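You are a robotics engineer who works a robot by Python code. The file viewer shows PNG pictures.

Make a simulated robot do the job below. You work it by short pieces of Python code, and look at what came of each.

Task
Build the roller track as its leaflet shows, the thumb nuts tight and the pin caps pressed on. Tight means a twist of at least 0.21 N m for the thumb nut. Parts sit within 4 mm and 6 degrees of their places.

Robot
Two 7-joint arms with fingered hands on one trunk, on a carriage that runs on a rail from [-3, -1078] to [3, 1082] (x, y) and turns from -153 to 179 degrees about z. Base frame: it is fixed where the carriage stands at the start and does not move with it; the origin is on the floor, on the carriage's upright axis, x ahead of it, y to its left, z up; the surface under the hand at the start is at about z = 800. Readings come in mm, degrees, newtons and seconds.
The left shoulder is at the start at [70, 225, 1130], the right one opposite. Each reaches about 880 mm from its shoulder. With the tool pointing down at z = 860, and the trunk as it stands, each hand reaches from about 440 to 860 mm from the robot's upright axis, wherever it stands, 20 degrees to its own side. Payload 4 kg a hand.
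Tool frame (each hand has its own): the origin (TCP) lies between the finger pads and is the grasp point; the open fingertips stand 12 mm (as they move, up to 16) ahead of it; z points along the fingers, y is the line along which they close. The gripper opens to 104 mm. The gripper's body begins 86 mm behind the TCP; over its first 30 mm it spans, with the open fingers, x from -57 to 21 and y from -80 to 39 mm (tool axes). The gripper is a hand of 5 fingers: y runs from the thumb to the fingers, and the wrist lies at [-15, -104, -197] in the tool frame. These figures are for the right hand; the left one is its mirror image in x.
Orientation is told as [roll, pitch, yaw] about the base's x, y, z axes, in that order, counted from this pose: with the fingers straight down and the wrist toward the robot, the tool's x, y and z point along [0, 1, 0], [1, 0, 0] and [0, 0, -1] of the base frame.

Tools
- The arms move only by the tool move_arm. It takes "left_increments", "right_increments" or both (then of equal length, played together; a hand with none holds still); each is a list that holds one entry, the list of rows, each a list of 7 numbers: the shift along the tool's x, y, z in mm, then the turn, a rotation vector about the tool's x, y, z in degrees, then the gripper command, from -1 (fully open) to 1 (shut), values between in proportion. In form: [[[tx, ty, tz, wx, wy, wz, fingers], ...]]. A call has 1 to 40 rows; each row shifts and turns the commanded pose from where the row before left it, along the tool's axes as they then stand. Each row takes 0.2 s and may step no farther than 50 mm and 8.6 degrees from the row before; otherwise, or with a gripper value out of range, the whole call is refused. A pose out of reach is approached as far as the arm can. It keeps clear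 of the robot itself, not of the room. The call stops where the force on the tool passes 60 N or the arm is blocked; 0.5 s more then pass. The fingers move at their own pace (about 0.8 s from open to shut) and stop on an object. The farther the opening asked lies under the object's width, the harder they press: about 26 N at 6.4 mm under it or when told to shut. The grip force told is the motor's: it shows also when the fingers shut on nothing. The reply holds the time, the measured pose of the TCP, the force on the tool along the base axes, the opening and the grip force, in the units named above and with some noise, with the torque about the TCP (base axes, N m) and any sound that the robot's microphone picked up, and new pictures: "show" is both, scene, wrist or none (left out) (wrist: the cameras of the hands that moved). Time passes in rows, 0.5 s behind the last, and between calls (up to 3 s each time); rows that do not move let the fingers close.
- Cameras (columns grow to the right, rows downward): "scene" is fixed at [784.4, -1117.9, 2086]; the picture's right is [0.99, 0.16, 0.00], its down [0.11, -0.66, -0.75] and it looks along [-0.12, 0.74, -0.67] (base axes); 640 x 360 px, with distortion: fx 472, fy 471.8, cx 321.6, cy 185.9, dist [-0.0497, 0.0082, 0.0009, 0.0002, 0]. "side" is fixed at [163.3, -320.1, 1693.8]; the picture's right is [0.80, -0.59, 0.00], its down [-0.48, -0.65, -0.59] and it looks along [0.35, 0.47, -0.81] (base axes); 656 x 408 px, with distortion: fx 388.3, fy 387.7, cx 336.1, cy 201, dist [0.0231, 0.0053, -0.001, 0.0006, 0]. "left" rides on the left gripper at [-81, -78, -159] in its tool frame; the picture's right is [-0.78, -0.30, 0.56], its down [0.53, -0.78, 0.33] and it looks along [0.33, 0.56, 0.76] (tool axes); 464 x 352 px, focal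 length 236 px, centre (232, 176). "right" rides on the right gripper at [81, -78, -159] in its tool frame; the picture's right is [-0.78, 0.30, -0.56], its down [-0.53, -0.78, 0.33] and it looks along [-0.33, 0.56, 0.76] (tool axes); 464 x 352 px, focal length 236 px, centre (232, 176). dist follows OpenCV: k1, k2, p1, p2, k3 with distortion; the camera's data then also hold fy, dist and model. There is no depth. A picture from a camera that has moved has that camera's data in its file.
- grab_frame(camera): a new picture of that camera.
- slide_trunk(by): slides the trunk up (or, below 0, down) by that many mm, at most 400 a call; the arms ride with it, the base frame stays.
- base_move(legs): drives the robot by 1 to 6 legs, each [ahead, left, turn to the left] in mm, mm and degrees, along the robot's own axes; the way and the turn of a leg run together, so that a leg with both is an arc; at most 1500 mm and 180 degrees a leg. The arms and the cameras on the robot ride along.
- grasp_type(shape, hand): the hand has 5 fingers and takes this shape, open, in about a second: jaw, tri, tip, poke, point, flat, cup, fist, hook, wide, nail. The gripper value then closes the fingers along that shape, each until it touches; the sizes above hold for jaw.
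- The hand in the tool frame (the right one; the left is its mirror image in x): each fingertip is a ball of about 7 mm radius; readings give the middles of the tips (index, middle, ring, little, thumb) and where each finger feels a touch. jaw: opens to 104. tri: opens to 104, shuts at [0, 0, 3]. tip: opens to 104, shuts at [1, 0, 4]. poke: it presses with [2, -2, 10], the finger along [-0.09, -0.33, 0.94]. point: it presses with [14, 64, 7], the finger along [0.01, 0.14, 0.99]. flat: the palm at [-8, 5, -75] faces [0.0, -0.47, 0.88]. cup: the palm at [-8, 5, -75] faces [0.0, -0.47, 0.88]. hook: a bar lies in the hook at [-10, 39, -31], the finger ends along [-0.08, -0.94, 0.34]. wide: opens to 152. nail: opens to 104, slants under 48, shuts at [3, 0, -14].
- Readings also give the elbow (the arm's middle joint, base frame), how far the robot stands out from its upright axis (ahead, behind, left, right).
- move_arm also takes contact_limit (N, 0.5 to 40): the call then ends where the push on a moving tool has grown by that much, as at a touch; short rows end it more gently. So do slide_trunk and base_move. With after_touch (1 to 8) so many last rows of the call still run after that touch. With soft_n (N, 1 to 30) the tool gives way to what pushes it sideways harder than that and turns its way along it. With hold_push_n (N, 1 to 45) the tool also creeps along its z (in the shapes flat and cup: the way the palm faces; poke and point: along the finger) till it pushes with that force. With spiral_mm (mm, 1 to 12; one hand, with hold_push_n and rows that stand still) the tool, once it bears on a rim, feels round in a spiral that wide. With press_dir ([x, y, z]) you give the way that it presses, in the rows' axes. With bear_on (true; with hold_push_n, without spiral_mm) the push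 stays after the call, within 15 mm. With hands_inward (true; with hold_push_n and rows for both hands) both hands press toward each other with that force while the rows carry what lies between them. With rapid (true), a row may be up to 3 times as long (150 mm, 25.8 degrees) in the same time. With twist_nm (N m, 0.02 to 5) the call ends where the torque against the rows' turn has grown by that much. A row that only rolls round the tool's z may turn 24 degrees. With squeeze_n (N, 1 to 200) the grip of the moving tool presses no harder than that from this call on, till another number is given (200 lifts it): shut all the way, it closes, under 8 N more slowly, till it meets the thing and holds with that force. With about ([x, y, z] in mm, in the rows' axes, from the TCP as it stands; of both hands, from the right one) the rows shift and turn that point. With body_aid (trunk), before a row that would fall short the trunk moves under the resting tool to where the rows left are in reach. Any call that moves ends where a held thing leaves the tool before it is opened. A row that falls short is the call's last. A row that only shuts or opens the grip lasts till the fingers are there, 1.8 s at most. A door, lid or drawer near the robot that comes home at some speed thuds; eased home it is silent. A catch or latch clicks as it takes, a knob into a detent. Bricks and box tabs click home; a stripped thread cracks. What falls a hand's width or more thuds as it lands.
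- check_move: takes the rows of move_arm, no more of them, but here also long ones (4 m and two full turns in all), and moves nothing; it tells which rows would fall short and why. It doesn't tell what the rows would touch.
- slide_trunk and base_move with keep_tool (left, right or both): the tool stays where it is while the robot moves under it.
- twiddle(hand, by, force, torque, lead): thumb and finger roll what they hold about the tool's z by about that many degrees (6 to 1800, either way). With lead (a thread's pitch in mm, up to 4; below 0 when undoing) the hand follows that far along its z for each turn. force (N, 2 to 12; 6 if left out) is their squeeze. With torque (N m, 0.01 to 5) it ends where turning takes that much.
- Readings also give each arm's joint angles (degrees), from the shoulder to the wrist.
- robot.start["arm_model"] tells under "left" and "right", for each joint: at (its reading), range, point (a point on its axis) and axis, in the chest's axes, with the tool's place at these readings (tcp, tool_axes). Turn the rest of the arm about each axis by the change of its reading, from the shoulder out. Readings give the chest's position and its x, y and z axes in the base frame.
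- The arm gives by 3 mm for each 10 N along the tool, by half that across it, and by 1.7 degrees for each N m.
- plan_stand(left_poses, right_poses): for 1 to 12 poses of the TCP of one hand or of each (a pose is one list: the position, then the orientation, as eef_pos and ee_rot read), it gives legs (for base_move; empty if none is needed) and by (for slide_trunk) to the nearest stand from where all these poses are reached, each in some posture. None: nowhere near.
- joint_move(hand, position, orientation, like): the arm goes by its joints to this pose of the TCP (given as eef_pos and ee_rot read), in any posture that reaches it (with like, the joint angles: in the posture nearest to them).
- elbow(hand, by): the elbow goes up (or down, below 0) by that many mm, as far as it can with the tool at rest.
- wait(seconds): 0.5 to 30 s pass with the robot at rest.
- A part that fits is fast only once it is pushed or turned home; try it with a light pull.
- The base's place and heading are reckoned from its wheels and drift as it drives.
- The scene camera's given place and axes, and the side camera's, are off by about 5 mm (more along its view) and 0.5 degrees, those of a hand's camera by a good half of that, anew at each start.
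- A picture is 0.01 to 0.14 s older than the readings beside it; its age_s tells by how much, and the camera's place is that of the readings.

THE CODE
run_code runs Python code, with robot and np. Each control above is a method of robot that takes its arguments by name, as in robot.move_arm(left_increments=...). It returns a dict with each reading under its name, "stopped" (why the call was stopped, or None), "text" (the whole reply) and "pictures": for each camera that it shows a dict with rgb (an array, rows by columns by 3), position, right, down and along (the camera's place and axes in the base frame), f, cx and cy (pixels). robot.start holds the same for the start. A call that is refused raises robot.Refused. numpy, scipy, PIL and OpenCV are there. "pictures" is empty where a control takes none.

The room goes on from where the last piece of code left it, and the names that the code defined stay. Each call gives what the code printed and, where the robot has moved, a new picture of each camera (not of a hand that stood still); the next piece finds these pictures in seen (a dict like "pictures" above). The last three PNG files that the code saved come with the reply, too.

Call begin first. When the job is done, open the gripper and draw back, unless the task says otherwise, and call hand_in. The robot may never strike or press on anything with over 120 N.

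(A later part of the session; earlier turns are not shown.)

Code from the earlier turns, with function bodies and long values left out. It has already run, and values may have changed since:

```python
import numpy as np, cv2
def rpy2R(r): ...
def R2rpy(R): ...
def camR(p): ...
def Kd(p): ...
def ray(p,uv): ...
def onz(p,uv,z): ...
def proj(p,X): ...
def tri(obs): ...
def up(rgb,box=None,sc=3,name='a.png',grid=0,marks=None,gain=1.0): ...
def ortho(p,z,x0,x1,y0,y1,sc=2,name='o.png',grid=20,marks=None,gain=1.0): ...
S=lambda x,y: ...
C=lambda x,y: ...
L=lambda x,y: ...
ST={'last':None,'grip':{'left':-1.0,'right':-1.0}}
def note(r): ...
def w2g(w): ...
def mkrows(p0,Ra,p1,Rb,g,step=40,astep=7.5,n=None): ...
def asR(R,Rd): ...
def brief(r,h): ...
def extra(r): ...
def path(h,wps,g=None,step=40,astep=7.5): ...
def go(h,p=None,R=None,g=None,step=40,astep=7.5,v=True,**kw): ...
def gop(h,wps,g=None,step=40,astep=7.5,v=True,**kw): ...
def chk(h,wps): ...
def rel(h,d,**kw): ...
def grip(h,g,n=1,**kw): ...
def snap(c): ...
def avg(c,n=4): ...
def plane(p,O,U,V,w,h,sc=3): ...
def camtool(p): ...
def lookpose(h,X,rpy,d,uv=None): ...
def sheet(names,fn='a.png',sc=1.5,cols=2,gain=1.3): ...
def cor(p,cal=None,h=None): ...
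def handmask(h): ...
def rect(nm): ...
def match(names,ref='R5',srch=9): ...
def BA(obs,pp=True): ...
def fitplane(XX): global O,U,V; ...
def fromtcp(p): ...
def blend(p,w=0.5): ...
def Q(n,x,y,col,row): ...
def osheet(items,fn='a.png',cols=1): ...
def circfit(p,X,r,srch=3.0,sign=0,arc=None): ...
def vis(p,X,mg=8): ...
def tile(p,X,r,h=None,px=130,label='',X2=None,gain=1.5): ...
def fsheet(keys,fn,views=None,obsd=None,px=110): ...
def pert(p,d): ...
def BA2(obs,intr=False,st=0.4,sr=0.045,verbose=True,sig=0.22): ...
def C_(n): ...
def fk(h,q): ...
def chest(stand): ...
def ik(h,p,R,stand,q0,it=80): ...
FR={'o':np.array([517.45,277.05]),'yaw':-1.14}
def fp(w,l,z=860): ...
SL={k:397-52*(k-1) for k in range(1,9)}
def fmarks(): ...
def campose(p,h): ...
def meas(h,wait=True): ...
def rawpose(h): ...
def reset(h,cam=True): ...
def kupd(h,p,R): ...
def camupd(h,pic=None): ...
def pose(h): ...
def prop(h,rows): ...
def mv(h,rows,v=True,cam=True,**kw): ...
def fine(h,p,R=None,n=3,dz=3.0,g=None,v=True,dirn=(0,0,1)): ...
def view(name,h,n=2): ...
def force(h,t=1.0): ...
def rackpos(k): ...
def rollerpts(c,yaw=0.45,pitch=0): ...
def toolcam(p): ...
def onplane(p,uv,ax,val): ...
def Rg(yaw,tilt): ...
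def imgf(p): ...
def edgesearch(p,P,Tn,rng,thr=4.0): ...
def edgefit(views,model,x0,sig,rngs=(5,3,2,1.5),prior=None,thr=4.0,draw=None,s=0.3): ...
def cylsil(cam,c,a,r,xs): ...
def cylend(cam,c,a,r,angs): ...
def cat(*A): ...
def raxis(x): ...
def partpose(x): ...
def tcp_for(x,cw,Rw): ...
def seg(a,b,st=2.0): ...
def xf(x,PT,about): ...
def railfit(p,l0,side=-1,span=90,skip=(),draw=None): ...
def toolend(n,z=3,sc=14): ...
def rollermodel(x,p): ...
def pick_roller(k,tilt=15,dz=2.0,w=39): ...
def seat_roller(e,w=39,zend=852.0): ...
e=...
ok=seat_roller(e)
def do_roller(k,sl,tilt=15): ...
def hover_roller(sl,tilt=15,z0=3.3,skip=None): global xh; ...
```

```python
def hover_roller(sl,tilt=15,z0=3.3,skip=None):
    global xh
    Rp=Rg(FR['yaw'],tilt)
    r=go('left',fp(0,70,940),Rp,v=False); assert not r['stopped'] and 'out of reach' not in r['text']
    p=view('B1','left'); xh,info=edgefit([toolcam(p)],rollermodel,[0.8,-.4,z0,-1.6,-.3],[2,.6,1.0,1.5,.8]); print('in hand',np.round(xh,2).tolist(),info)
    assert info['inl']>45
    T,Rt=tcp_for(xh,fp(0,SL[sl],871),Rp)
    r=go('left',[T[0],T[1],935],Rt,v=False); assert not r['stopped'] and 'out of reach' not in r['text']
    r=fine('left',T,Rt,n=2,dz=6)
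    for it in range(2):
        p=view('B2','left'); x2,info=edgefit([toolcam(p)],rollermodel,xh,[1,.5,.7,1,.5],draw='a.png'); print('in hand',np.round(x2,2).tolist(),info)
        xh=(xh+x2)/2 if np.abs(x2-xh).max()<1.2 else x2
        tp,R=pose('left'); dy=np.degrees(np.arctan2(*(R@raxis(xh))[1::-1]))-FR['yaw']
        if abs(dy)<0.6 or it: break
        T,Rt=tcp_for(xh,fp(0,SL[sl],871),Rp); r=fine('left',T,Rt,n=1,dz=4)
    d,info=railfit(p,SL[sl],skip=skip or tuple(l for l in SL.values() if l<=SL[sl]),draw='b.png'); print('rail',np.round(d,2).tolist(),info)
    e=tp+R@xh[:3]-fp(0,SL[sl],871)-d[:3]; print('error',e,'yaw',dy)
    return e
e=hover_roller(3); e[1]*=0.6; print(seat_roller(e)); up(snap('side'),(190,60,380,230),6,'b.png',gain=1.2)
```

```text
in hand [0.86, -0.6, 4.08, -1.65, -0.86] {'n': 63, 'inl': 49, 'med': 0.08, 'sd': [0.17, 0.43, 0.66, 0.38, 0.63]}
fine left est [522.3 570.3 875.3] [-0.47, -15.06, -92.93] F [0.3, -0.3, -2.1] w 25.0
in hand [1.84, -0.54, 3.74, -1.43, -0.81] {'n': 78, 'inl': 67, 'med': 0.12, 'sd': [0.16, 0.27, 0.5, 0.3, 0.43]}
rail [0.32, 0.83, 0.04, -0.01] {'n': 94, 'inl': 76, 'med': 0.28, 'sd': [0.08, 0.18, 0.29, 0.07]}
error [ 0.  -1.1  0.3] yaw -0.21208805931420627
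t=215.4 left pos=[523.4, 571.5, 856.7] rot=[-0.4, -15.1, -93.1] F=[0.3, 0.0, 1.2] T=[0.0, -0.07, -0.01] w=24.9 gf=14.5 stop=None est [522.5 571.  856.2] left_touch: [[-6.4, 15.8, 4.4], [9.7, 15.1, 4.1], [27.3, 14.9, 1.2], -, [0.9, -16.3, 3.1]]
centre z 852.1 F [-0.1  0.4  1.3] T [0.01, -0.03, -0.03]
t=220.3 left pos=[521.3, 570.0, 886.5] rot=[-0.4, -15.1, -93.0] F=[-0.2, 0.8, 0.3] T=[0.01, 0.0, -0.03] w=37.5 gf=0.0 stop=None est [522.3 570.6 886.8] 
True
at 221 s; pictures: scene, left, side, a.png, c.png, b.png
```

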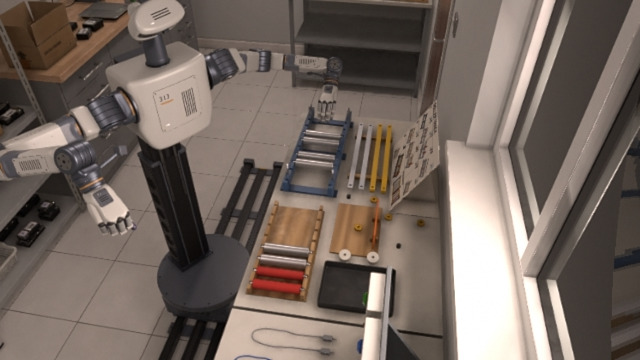

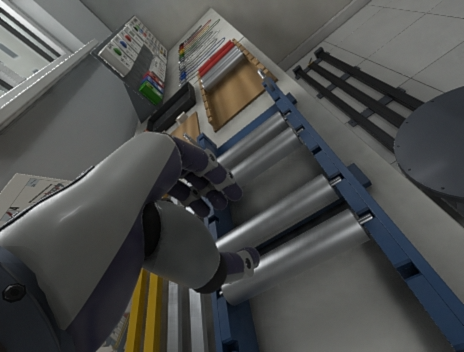

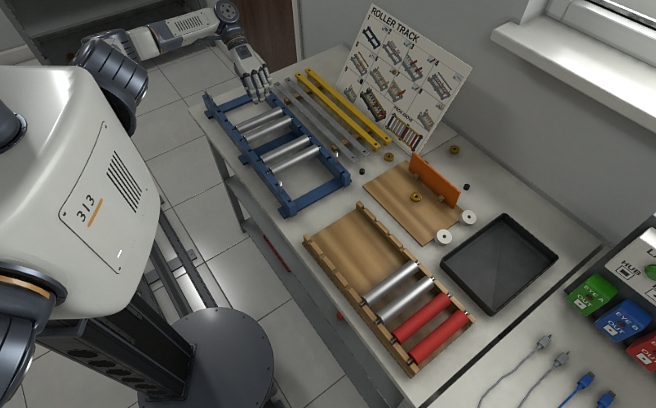

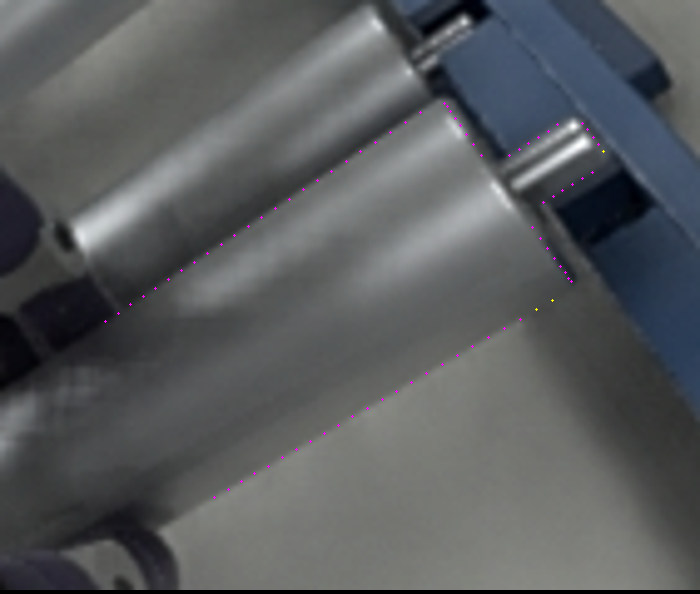

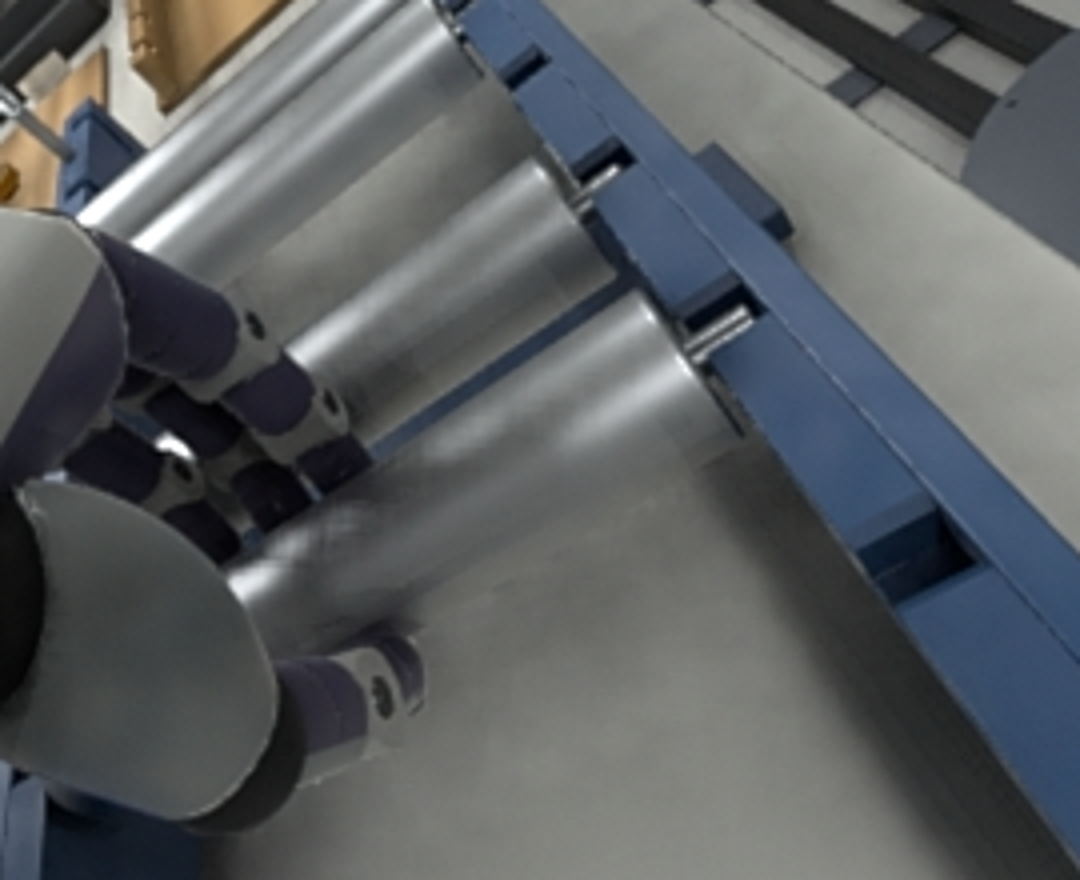

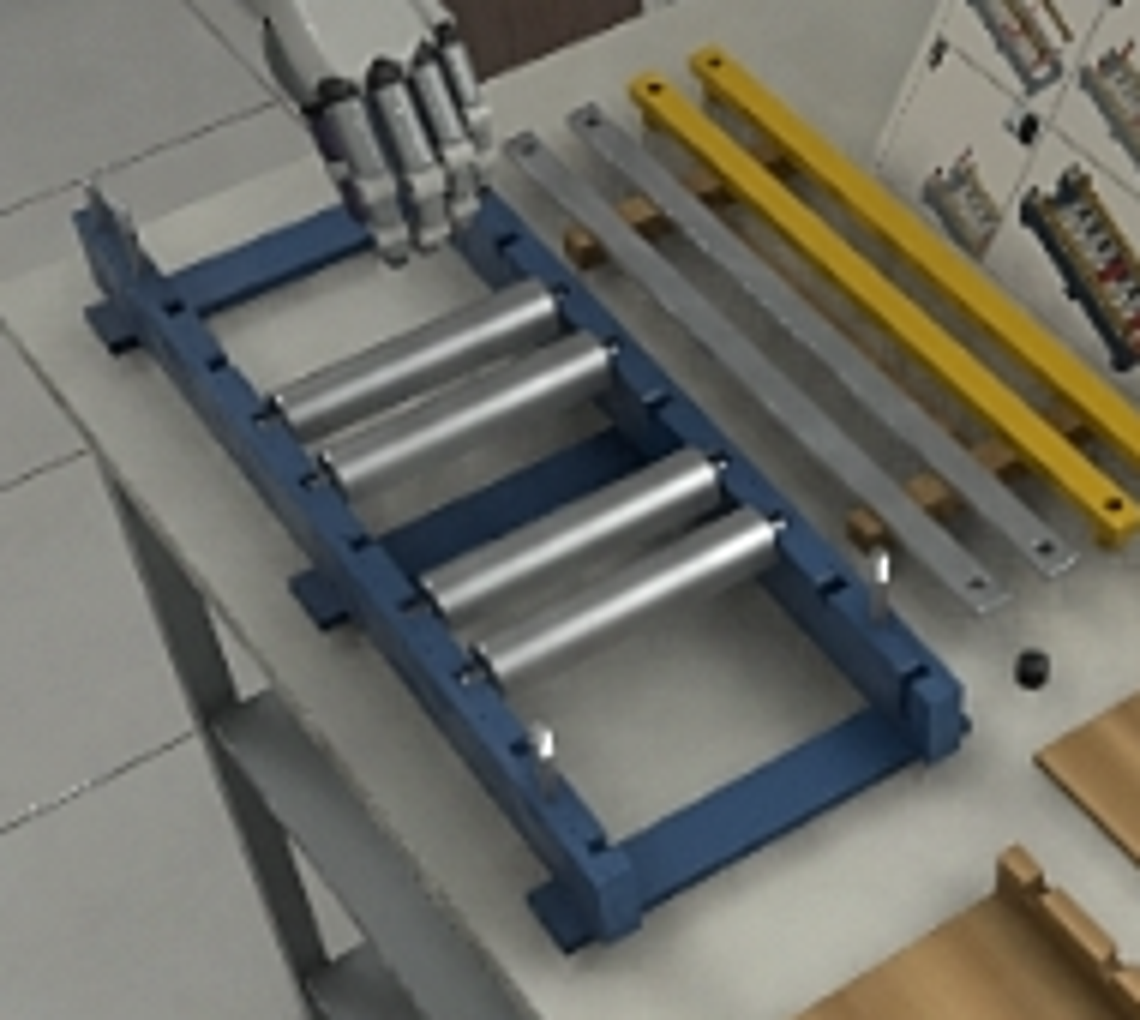

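```python
Rq=Rg(-3,15)
chk('left',[(fp(0,397,935),Rq),(fp(0,397,853),Rq)])
do_roller(4,2)
```

```text
every row is in reach
left fingertips at the last pose, as now bent (base frame): [[518.0, 648.0, 855.0], [534.0, 646.0, 856.0], [551.0, 646.0, 859.0], [567.0, 647.0, 872.0], [528.0, 700.0, 842.0]]
fine left est [500.8 -84.3 856. ] [0.03, -14.97, -89.67] F [0.7, -0.4, 0.3] w 37.5
t=229.4 left pos=[500.9, -84.5, 833.9] rot=[0.1, -14.9, -89.8] F=[0.3, 0.7, -0.3] T=[0.03, -0.02, 0.02] w=37.5 gf=0.0 stop=None est [500.7 -84.3 834.5] 
before grip [-0.87, -1.6, 3.06, 0.19, 0.15] {'n': 73, 'inl': 67, 'med': 0.12, 'sd': [0.2, 0.38, 0.75, 0.37, 0.71]}
t=230.8 left pos=[500.9, -84.3, 834.0] rot=[0.1, -14.9, -89.8] F=[0.4, -0.2, -0.4] T=[0.0, 0.0, -0.04] w=25.2 gf=13.9 stop=None est [500.7 -84.3 834.5] left_mean force: [0.01, -0.43, 0.36] | left_touch: [[-6.3, 14.9, 5.2], [11.0, 13.9, 4.3], [28.0, 13.8, 0.2], -, [-0.8, -16.8, 2.8]] | right_mean force: [0.25, 0.0, -0.02]
t=232.3 left pos=[499.9, -84.1, 864.3] rot=[0.0, -15.4, -89.8] F=[-0.5, -0.3, -2.2] T=[0.0, -0.02, -0.03] w=24.3 gf=14.1 stop=None est [500.6 -84.5 864.5] left_touch: [[-6.9, 15.1, 4.7], [11.3, 13.6, 4.1], [27.8, 13.8, 0.8], -, [-0.1, -17.0, 3.6]]
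weight [ 0.1 -0.3 -1.9]
in hand [0.54, -1.3, 4.42, -0.25, -0.57] {'n': 70, 'inl': 61, 'med': 0.11, 'sd': [0.19, 0.31, 0.62, 0.37, 0.59]}
fine left est [523.7 621.8 875.3] [-0.45, -15.03, -91.39] F [-0.5, 0.1, -2.4] w 23.8
in hand [0.4, -1.06, 4.16, -1.11, -0.59] {'n': 65, 'inl': 61, 'med': 0.1, 'sd': [0.15, 0.34, 0.52, 0.31, 0.44]}
rail [0.39, 0.83, -0.05, -0.12] {'n': 91, 'inl': 83, 'med': 0.16, 'sd': [0.07, 0.19, 0.29, 0.06]}
error [-0.6 -1.  -0.1] yaw 0.43441271204067855
t=245.9 left pos=[525.0, 621.9, 857.2] rot=[-0.6, -15.2, -91.5] F=[0.0, -0.5, 1.7] T=[-0.02, -0.08, -0.03] w=25.2 gf=13.9 stop=None est [524.5 622.3 856.6] left_touch: [[-6.2, 15.0, 4.3], [11.1, 14.7, 3.3], [27.5, 15.0, 1.0], -, [1.0, -17.0, 3.2]]
centre z 852.2 F [ 0.2 -0.4  2.6] T [-0.01, -0.1, -0.05]
t=250.5 left pos=[524.2, 622.2, 886.7] rot=[-0.7, -15.1, -91.5] F=[-0.7, -0.2, 0.1] T=[0.0, 0.0, -0.01] w=40.4 gf=0.0 stop=None est [524.3 622.2 887.1] 
seated True
at 251 s; pictures: scene, left, side, a.png, c.png, b.png
```

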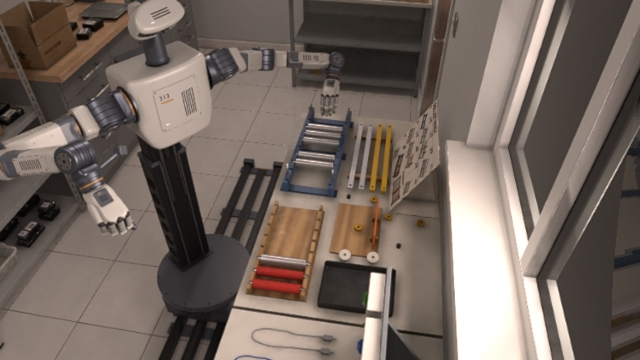

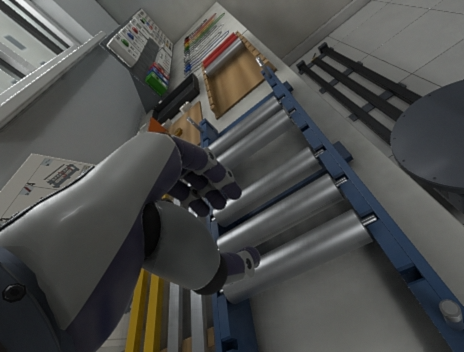

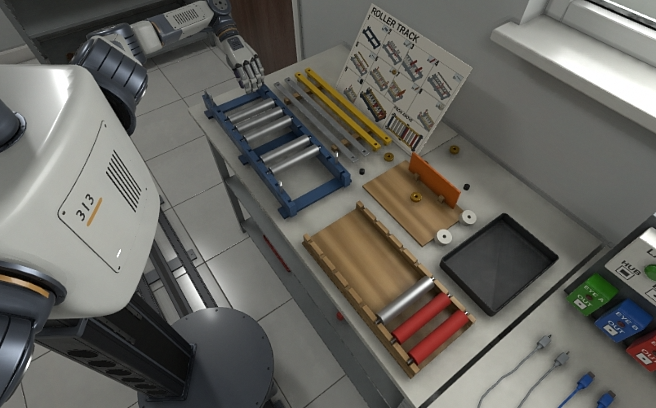

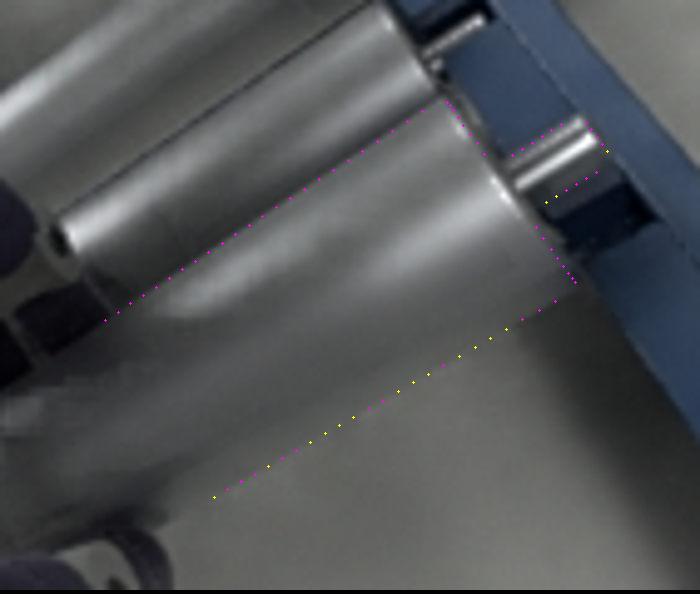

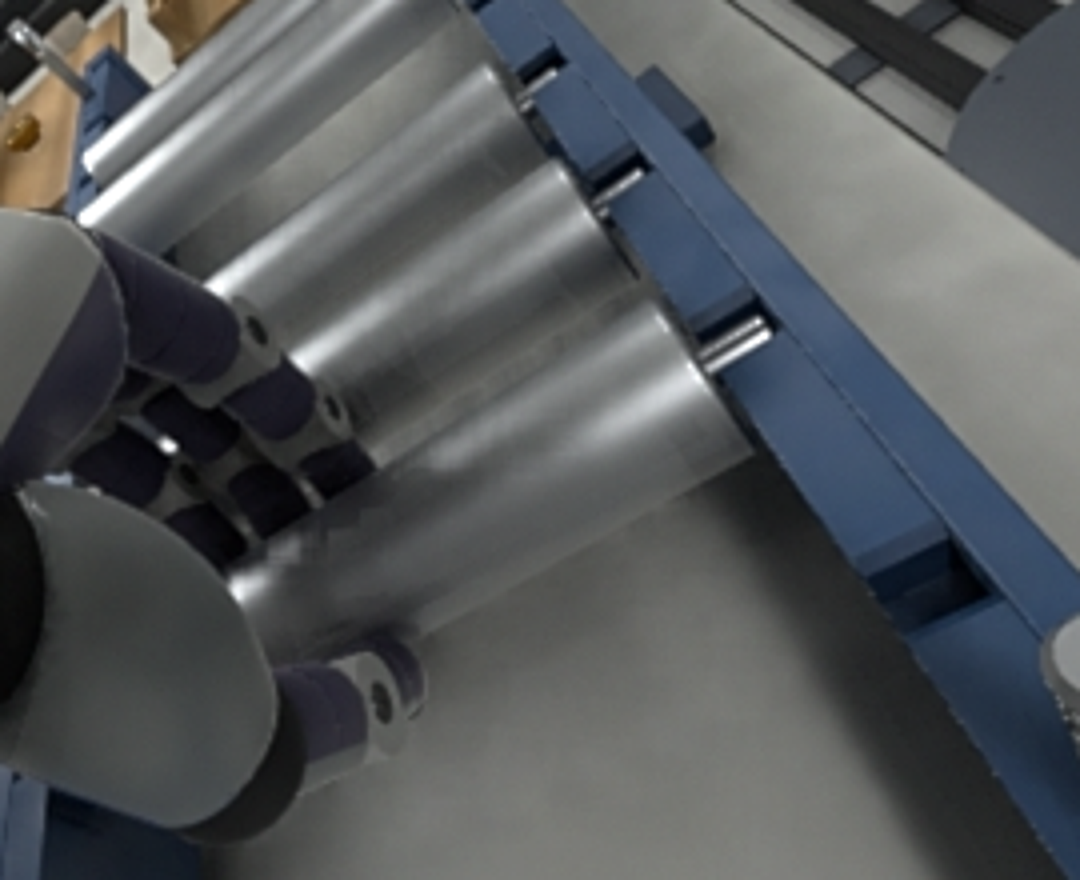

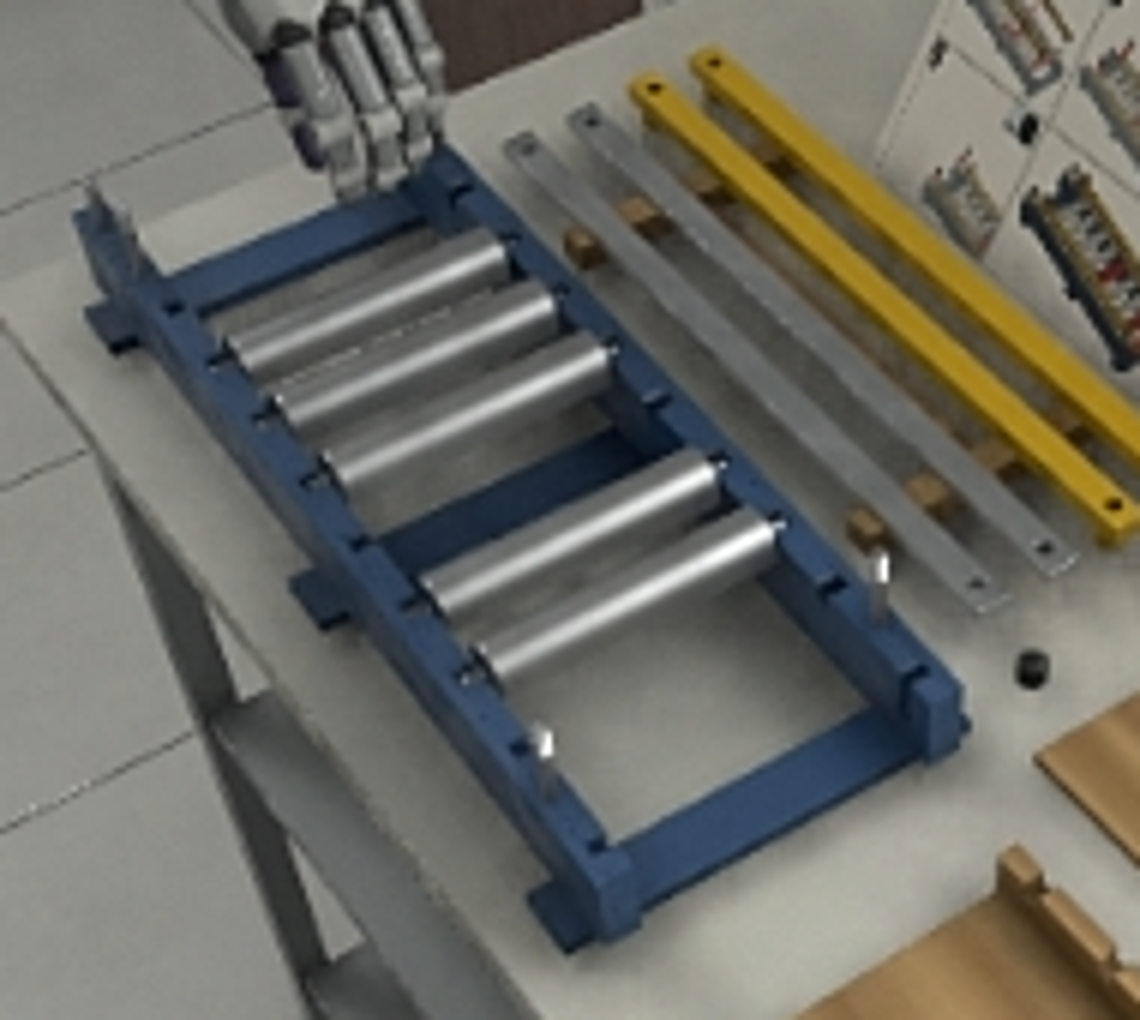

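```python
do_roller(5,1)
```

```text
fine left est [ 500.8 -136.4  856.7] [-0.13, -15.04, -89.52] F [-0.1, 0.7, 0.1] w 40.4
t=260.0 left pos=[500.1, -137.8, 833.8] rot=[0.4, -14.9, -89.7] F=[0.0, -0.3, -0.2] T=[0.0, 0.0, -0.06] w=40.4 gf=0.0 stop=None est [ 500.8 -136.7  834.5] 
before grip [-0.47, -1.35, 2.46, 0.12, 0.31] {'n': 71, 'inl': 64, 'med': 0.1, 'sd': [0.21, 0.37, 0.75, 0.37, 0.72]}
t=261.6 left pos=[501.2, -137.9, 834.7] rot=[0.4, -14.9, -89.7] F=[-0.3, -1.3, 1.0] T=[-0.03, 0.0, 0.03] w=26.8 gf=12.8 stop=None est [ 500.8 -136.9  834.7] left_mean force: [-0.15, -0.41, 0.24] | left_touch: [[-6.1, 14.2, 3.8], -, -, -, [-0.4, -17.9, 2.9]] | right_mean force: [-0.09, 0.12, 0.03]
t=263.0 left pos=[500.4, -136.6, 863.3] rot=[0.4, -14.9, -89.7] F=[0.4, 0.1, -2.1] T=[0.01, -0.01, 0.0] w=25.1 gf=14.2 stop=None est [ 500.9 -136.9  864.4] left_touch: [[-5.9, 14.3, 3.0], [10.3, 13.3, 5.0], [27.5, 13.7, -0.1], -, [-0.7, -18.2, 2.9]]
weight [-0.2 -0.1 -2.1]
in hand [0.18, -1.07, 3.98, -2.01, -0.37] {'n': 59, 'inl': 43, 'med': 0.24, 'sd': [0.2, 0.44, 0.72, 0.49, 0.71]}
Traceback (most recent call last):
  File "code50", line 1, in <module>
    do_roller(5,1)
    ~~~~~~~~~^^^^^
  File "code46", line 3, in do_roller
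    e=hover_roller(sl,tilt); e[1]*=0.6
  File "code48", line 6, in hover_roller
    assert info['inl']>45
           ^^^^^^^^^^^^^^
AssertionError
at 269 s; pictures: scene, left, side
```

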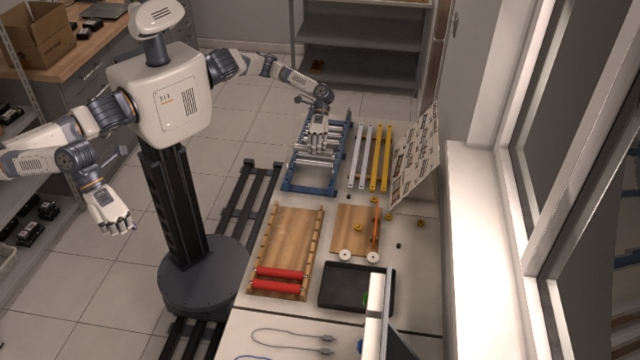

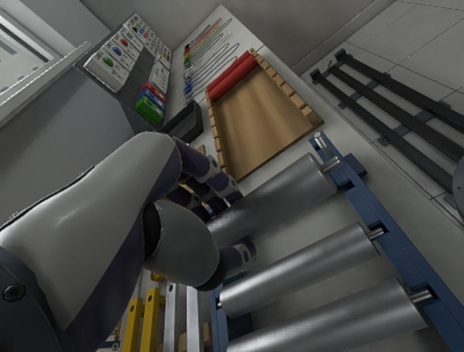

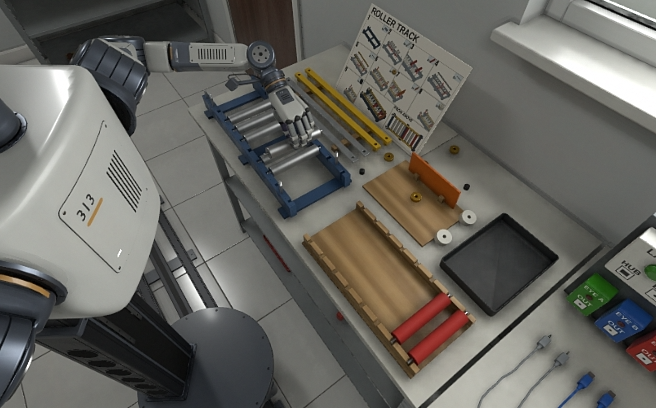

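```python
def hover_roller(sl,tilt=15,z0=3.3,skip=None,at=(505,150,940)):
    global xh
    Rp=Rg(FR['yaw'],tilt)
    r=go('left',at,Rp,v=False); assert not r['stopped'] and 'out of reach' not in r['text']
    p=view('B1','left',3); xh,info=edgefit([toolcam(p)],rollermodel,[0.8,-.4,z0,-1.6,-.3],[2,.6,1.0,1.5,.8]); print('in hand',np.round(xh,2).tolist(),info)
    assert info['inl']>40
    T,Rt=tcp_for(xh,fp(0,SL[sl],871),Rp)
    r=go('left',[T[0],T[1],938],Rt,v=False); assert not r['stopped'] and 'out of reach' not in r['text']
    r=fine('left',T,Rt,n=2,dz=6)
    for it in range(2):
        p=view('B2','left',3); x2,info=edgefit([toolcam(p)],rollermodel,xh,[1,.5,.7,1,.5],draw='a.png'); print('in hand',np.round(x2,2).tolist(),info)
        xh=(xh+x2)/2 if np.abs(x2-xh).max()<1.2 else x2
        tp,R=pose('left'); dy=np.degrees(np.arctan2(*(R@raxis(xh))[1::-1]))-FR['yaw']
        if abs(dy)<0.6 or it: break
        T,Rt=tcp_for(xh,fp(0,SL[sl],871),Rp); r=fine('left',T,Rt,n=1,dz=4)
    d,info=railfit(p,SL[sl],skip=skip or tuple(l for l in SL.values() if l<=SL[sl]),draw='b.png'); print('rail',np.round(d,2).tolist(),info)
    e=tp+R@xh[:3]-fp(0,SL[sl],871)-d[:3]; print('error',e,'yaw',dy)
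    return e
e=hover_roller(1)
```

```text
in hand [1.6, -1.41, 3.15, -2.79, 0.8] {'n': 81, 'inl': 70, 'med': 0.22, 'sd': [0.16, 0.34, 0.63, 0.33, 0.58]}
fine left est [523.9 673.4 874.2] [1.63, -14.91, -94.09] F [-0.4, -0.2, -2.6] w 22.8
in hand [2.35, -1.68, 3.06, -3.3, 1.07] {'n': 68, 'inl': 43, 'med': 0.36, 'sd': [0.18, 0.36, 0.54, 0.36, 0.46]}
rail [0.39, -0.01, -0.0, -0.02] {'n': 82, 'inl': 72, 'med': 0.1, 'sd': [0.08, 2.0, 0.28, 0.06]}
error [ 0.2  0.  -0.1] yaw 0.1702143106403714
at 277 s; pictures: scene, left, side, a.png, b.png
```

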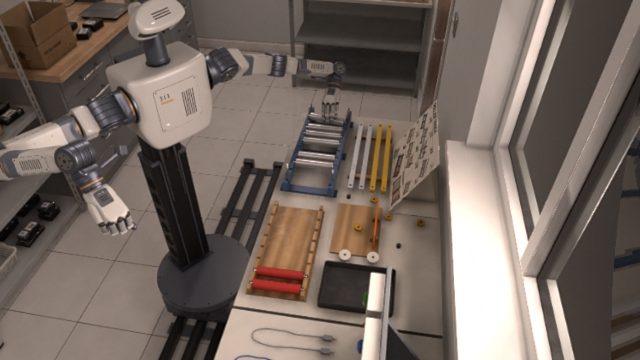

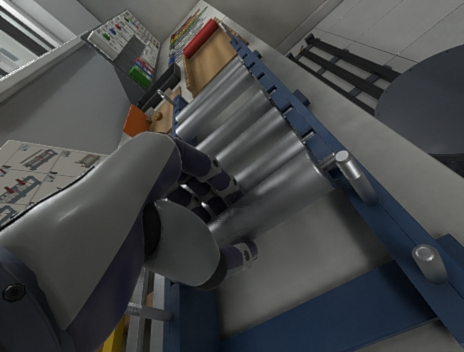

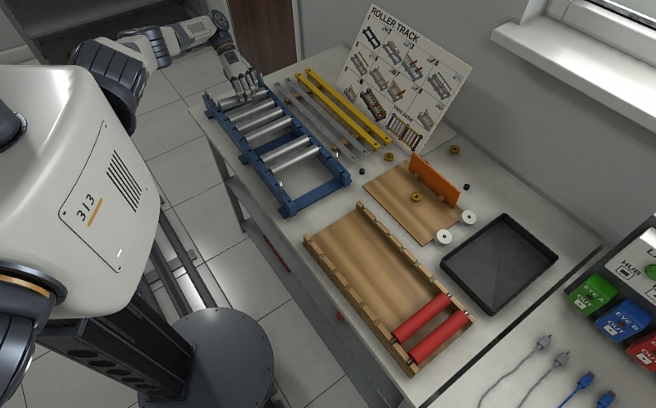

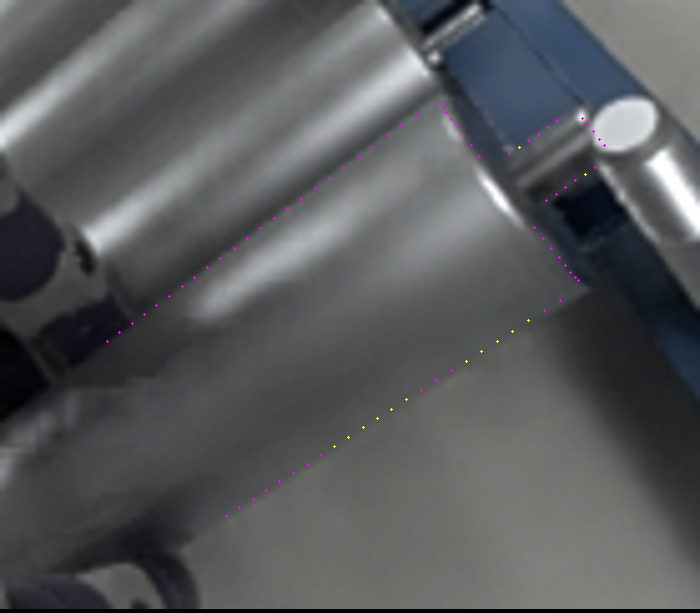

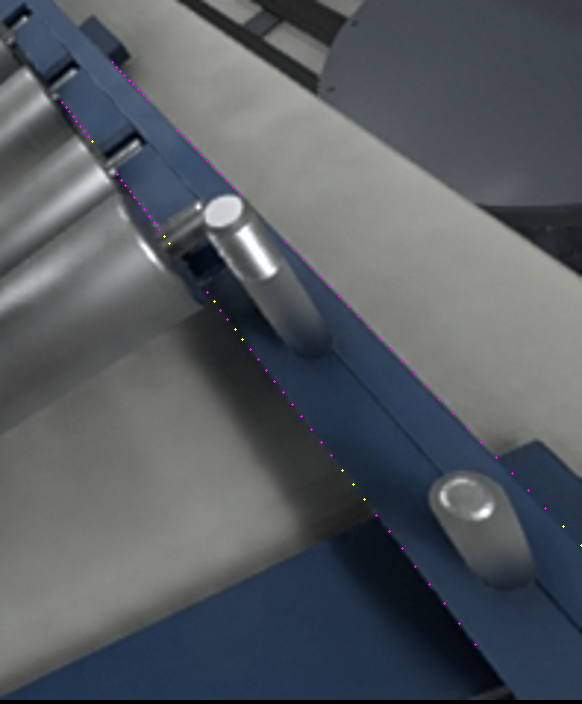

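```python
p=view('B2','left',4)
for x0 in ([1,-1,3,-2,0],[1,-1,3,-4,4],[1,-1,3,-6,7]):
    x2,info=edgefit([toolcam(p)],rollermodel,x0,[3,1,1.5,5,6],draw='a.png'); print(np.round(x2,2).tolist(),info)
r=ST['last']; print(r['left_touch'],r['left_ft_torque'],r['left_width'])
tp,R=pose('left'); a=R@raxis(x2); cw=tp+R@x2[:3]; print(cw,a*100)
ps=cor(dict(avg('side',3),hand='side'))
mk=np.vstack([cylsil(ps['position'],cw,a,16,[-77,-60,60,77])[0],[cw-90*a,cw+90*a],[fp(-90,0,908),fp(90,0,908),fp(-90,430,908),fp(90,430,908)]])
up(ps,(195,60,315,150),10,'b.png',gain=1.3,marks=proj(ps,mk))
osheet([toolend(n) for n in('B0','B1','B2')],'c.png',2)
```

```text
[1.18, -1.71, 3.15, -1.28, 4.74] {'n': 70, 'inl': 61, 'med': 0.16, 'sd': [0.46, 0.57, 0.97, 0.69, 1.26]}
[1.31, -2.45, 4.07, -3.8, 6.61] {'n': 53, 'inl': 31, 'med': 0.5, 'sd': [0.34, 0.62, 1.06, 0.54, 1.02]}
[1.33, -2.36, 4.35, -4.65, 7.13] {'n': 51, 'inl': 36, 'med': 0.32, 'sd': [0.32, 0.69, 1.05, 0.53, 0.98]}
[[-6.9, 14.4, 3.7], [10.9, 13.4, 4.5], [27.0, 13.2, 1.1], None, [0.1, -17.7, 3.3]] [0.0, -0.01, 0.0] 22.8
[525.4 674.5 869.4] [ 99.3  -1.8 -11.3]
at 277 s; pictures: scene, side, a.png, b.png, c.png
```

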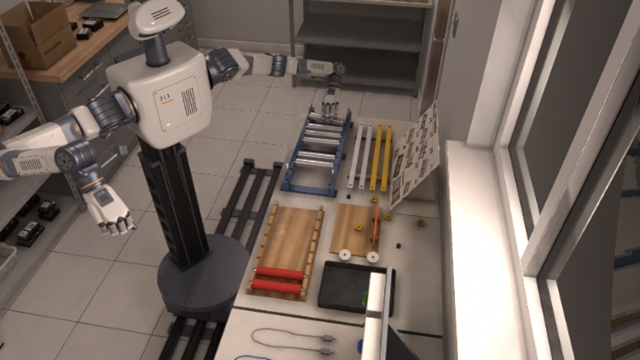

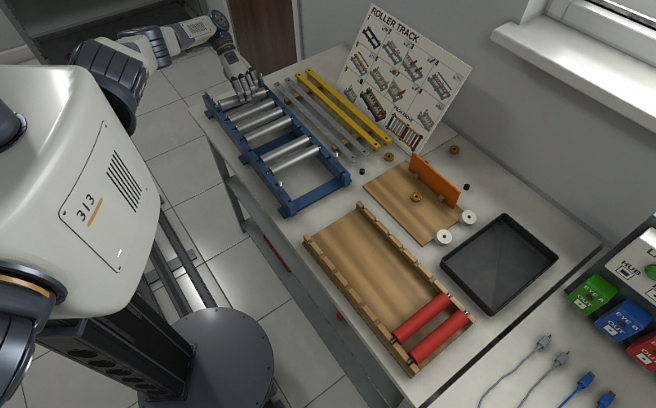

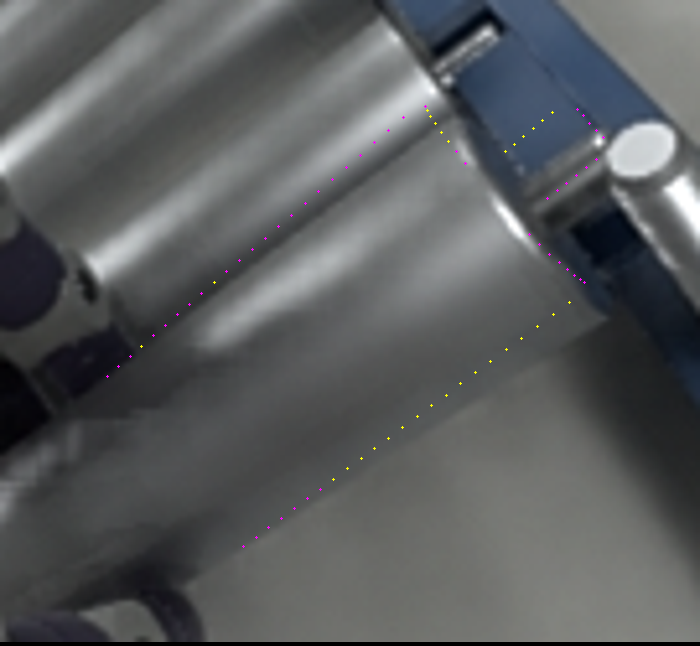

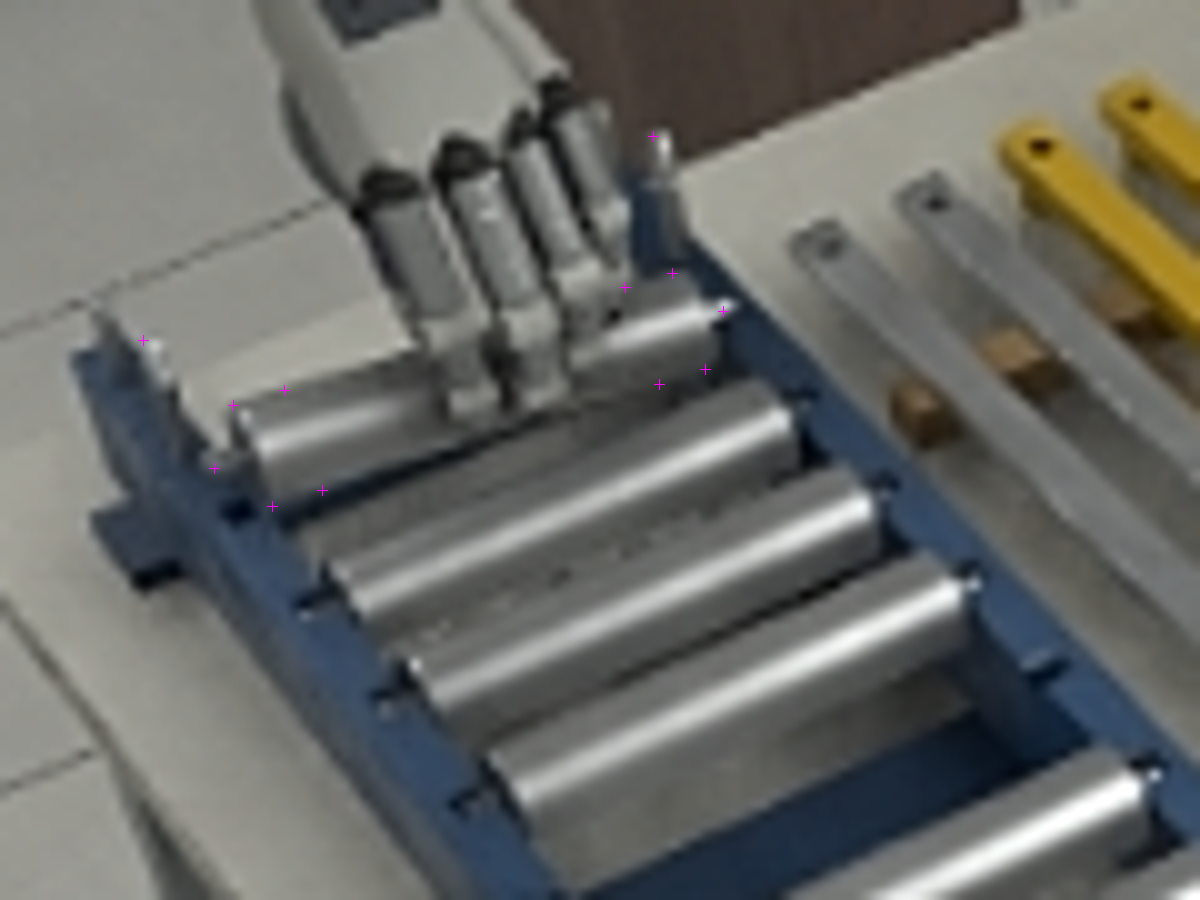

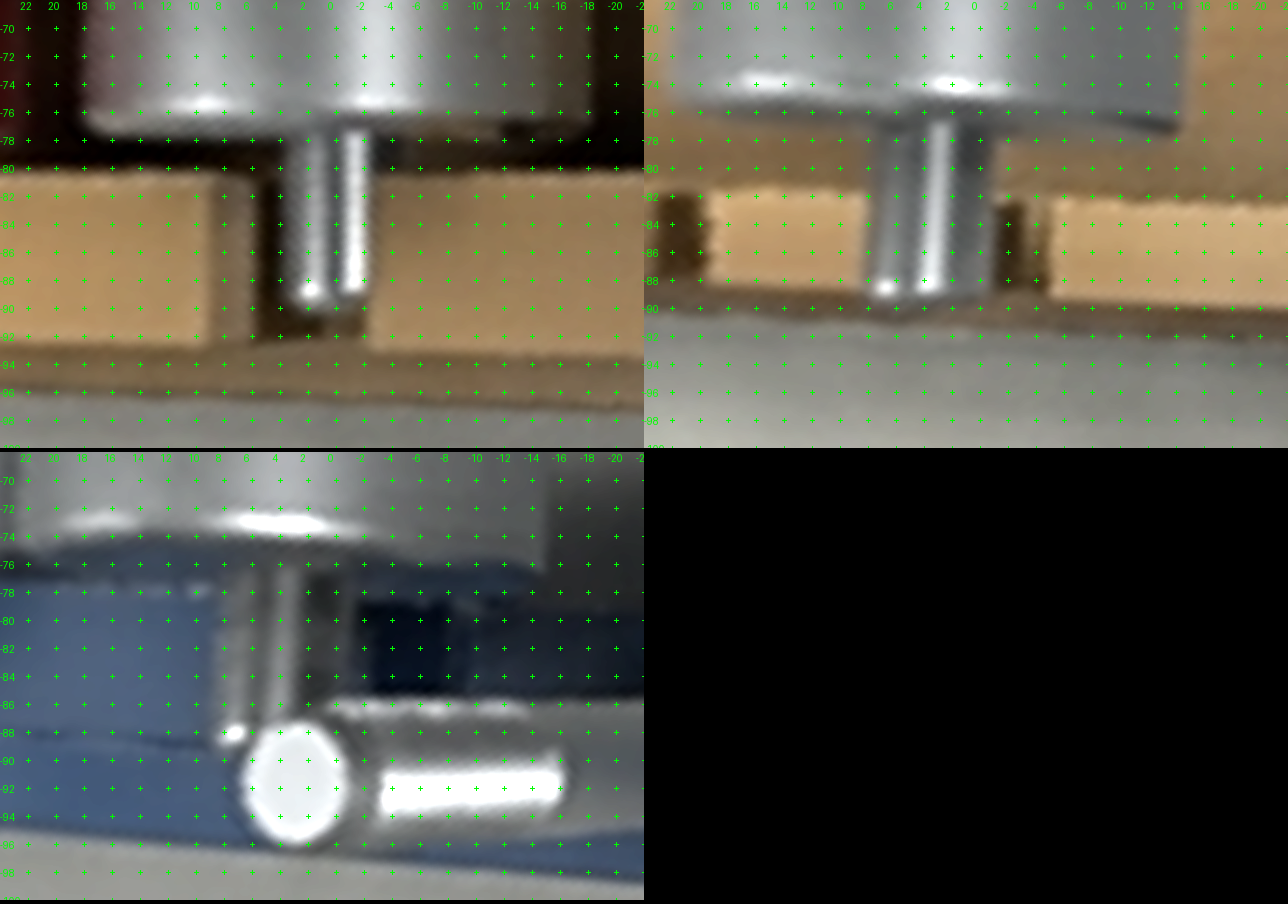

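```python
xh=np.array([1.18,-1.71,3.15,-1.28,4.74])
r=rel('left',[0,0,8],step=4)
T,Rt=tcp_for(xh,fp(0,SL[1],875),Rg(FR['yaw'],15)); r=fine('left',T,Rt,n=1,dz=4)
p=view('B2','left',4)
x2,info=edgefit([toolcam(p)],rollermodel,xh,[3,1,1.5,3,3],draw='a.png'); print(np.round(x2,2).tolist(),info)
tp,R=pose('left'); a=R@raxis(x2); cw=tp+R@x2[:3]; print(cw-fp(0,SL[1]),a*100,r['left_touch'])
ps=cor(dict(avg('side',3),hand='side'))
mk=np.vstack([cylsil(ps['position'],cw,a,16,[-77,-60,60,77])[0],[cw-90*a,cw+90*a],[fp(-90,0,908),fp(90,0,908),fp(-90,430,908),fp(90,430,908)]])
up(ps,(195,60,315,150),10,'b.png',gain=1.3,marks=proj(ps,mk))
d,info=railfit(p,SL[1],skip=tuple(SL.values())); print('rail',np.round(d,2).tolist(),info)
print('stud',circfit(p,fp(-90,430,908),3.4)[0]-fp(-90,430,908))
```

```text
t=278.2 left pos=[524.1, 673.6, 882.5] rot=[1.8, -14.9, -94.3] F=[-0.8, -0.1, -2.4] T=[0.01, -0.01, -0.01] w=22.8 gf=13.9 stop=None est [524.  673.5 882.4] left_touch: [[-6.8, 14.2, 3.7], [11.3, 14.1, 3.8], [27.0, 13.6, 0.4], -, [-0.5, -17.7, 2.6]]
fine left est [523.9 673.2 878.6] [5.14, -14.95, -92.44] F [-0.6, 0.1, -2.9] w 22.8
[1.54, -1.85, 3.27, -2.11, 3.61] {'n': 62, 'inl': 51, 'med': 0.11, 'sd': [0.24, 0.6, 0.97, 0.51, 0.85]}
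[ 0.4  0.1 15.1] [100.   -0.    1.6] [[-7.4, 13.4, 4.2], [10.7, 13.7, 3.6], [26.7, 13.5, 1.4], None, [0.0, -18.4, 3.8]]
rail [0.74, -0.02, -0.01, -0.13] {'n': 86, 'inl': 79, 'med': 0.13, 'sd': [0.07, 2.0, 0.28, 0.06]}
stud [0.9 1.1 0. ]
at 280 s; pictures: scene, left, side, a.png, b.png
```

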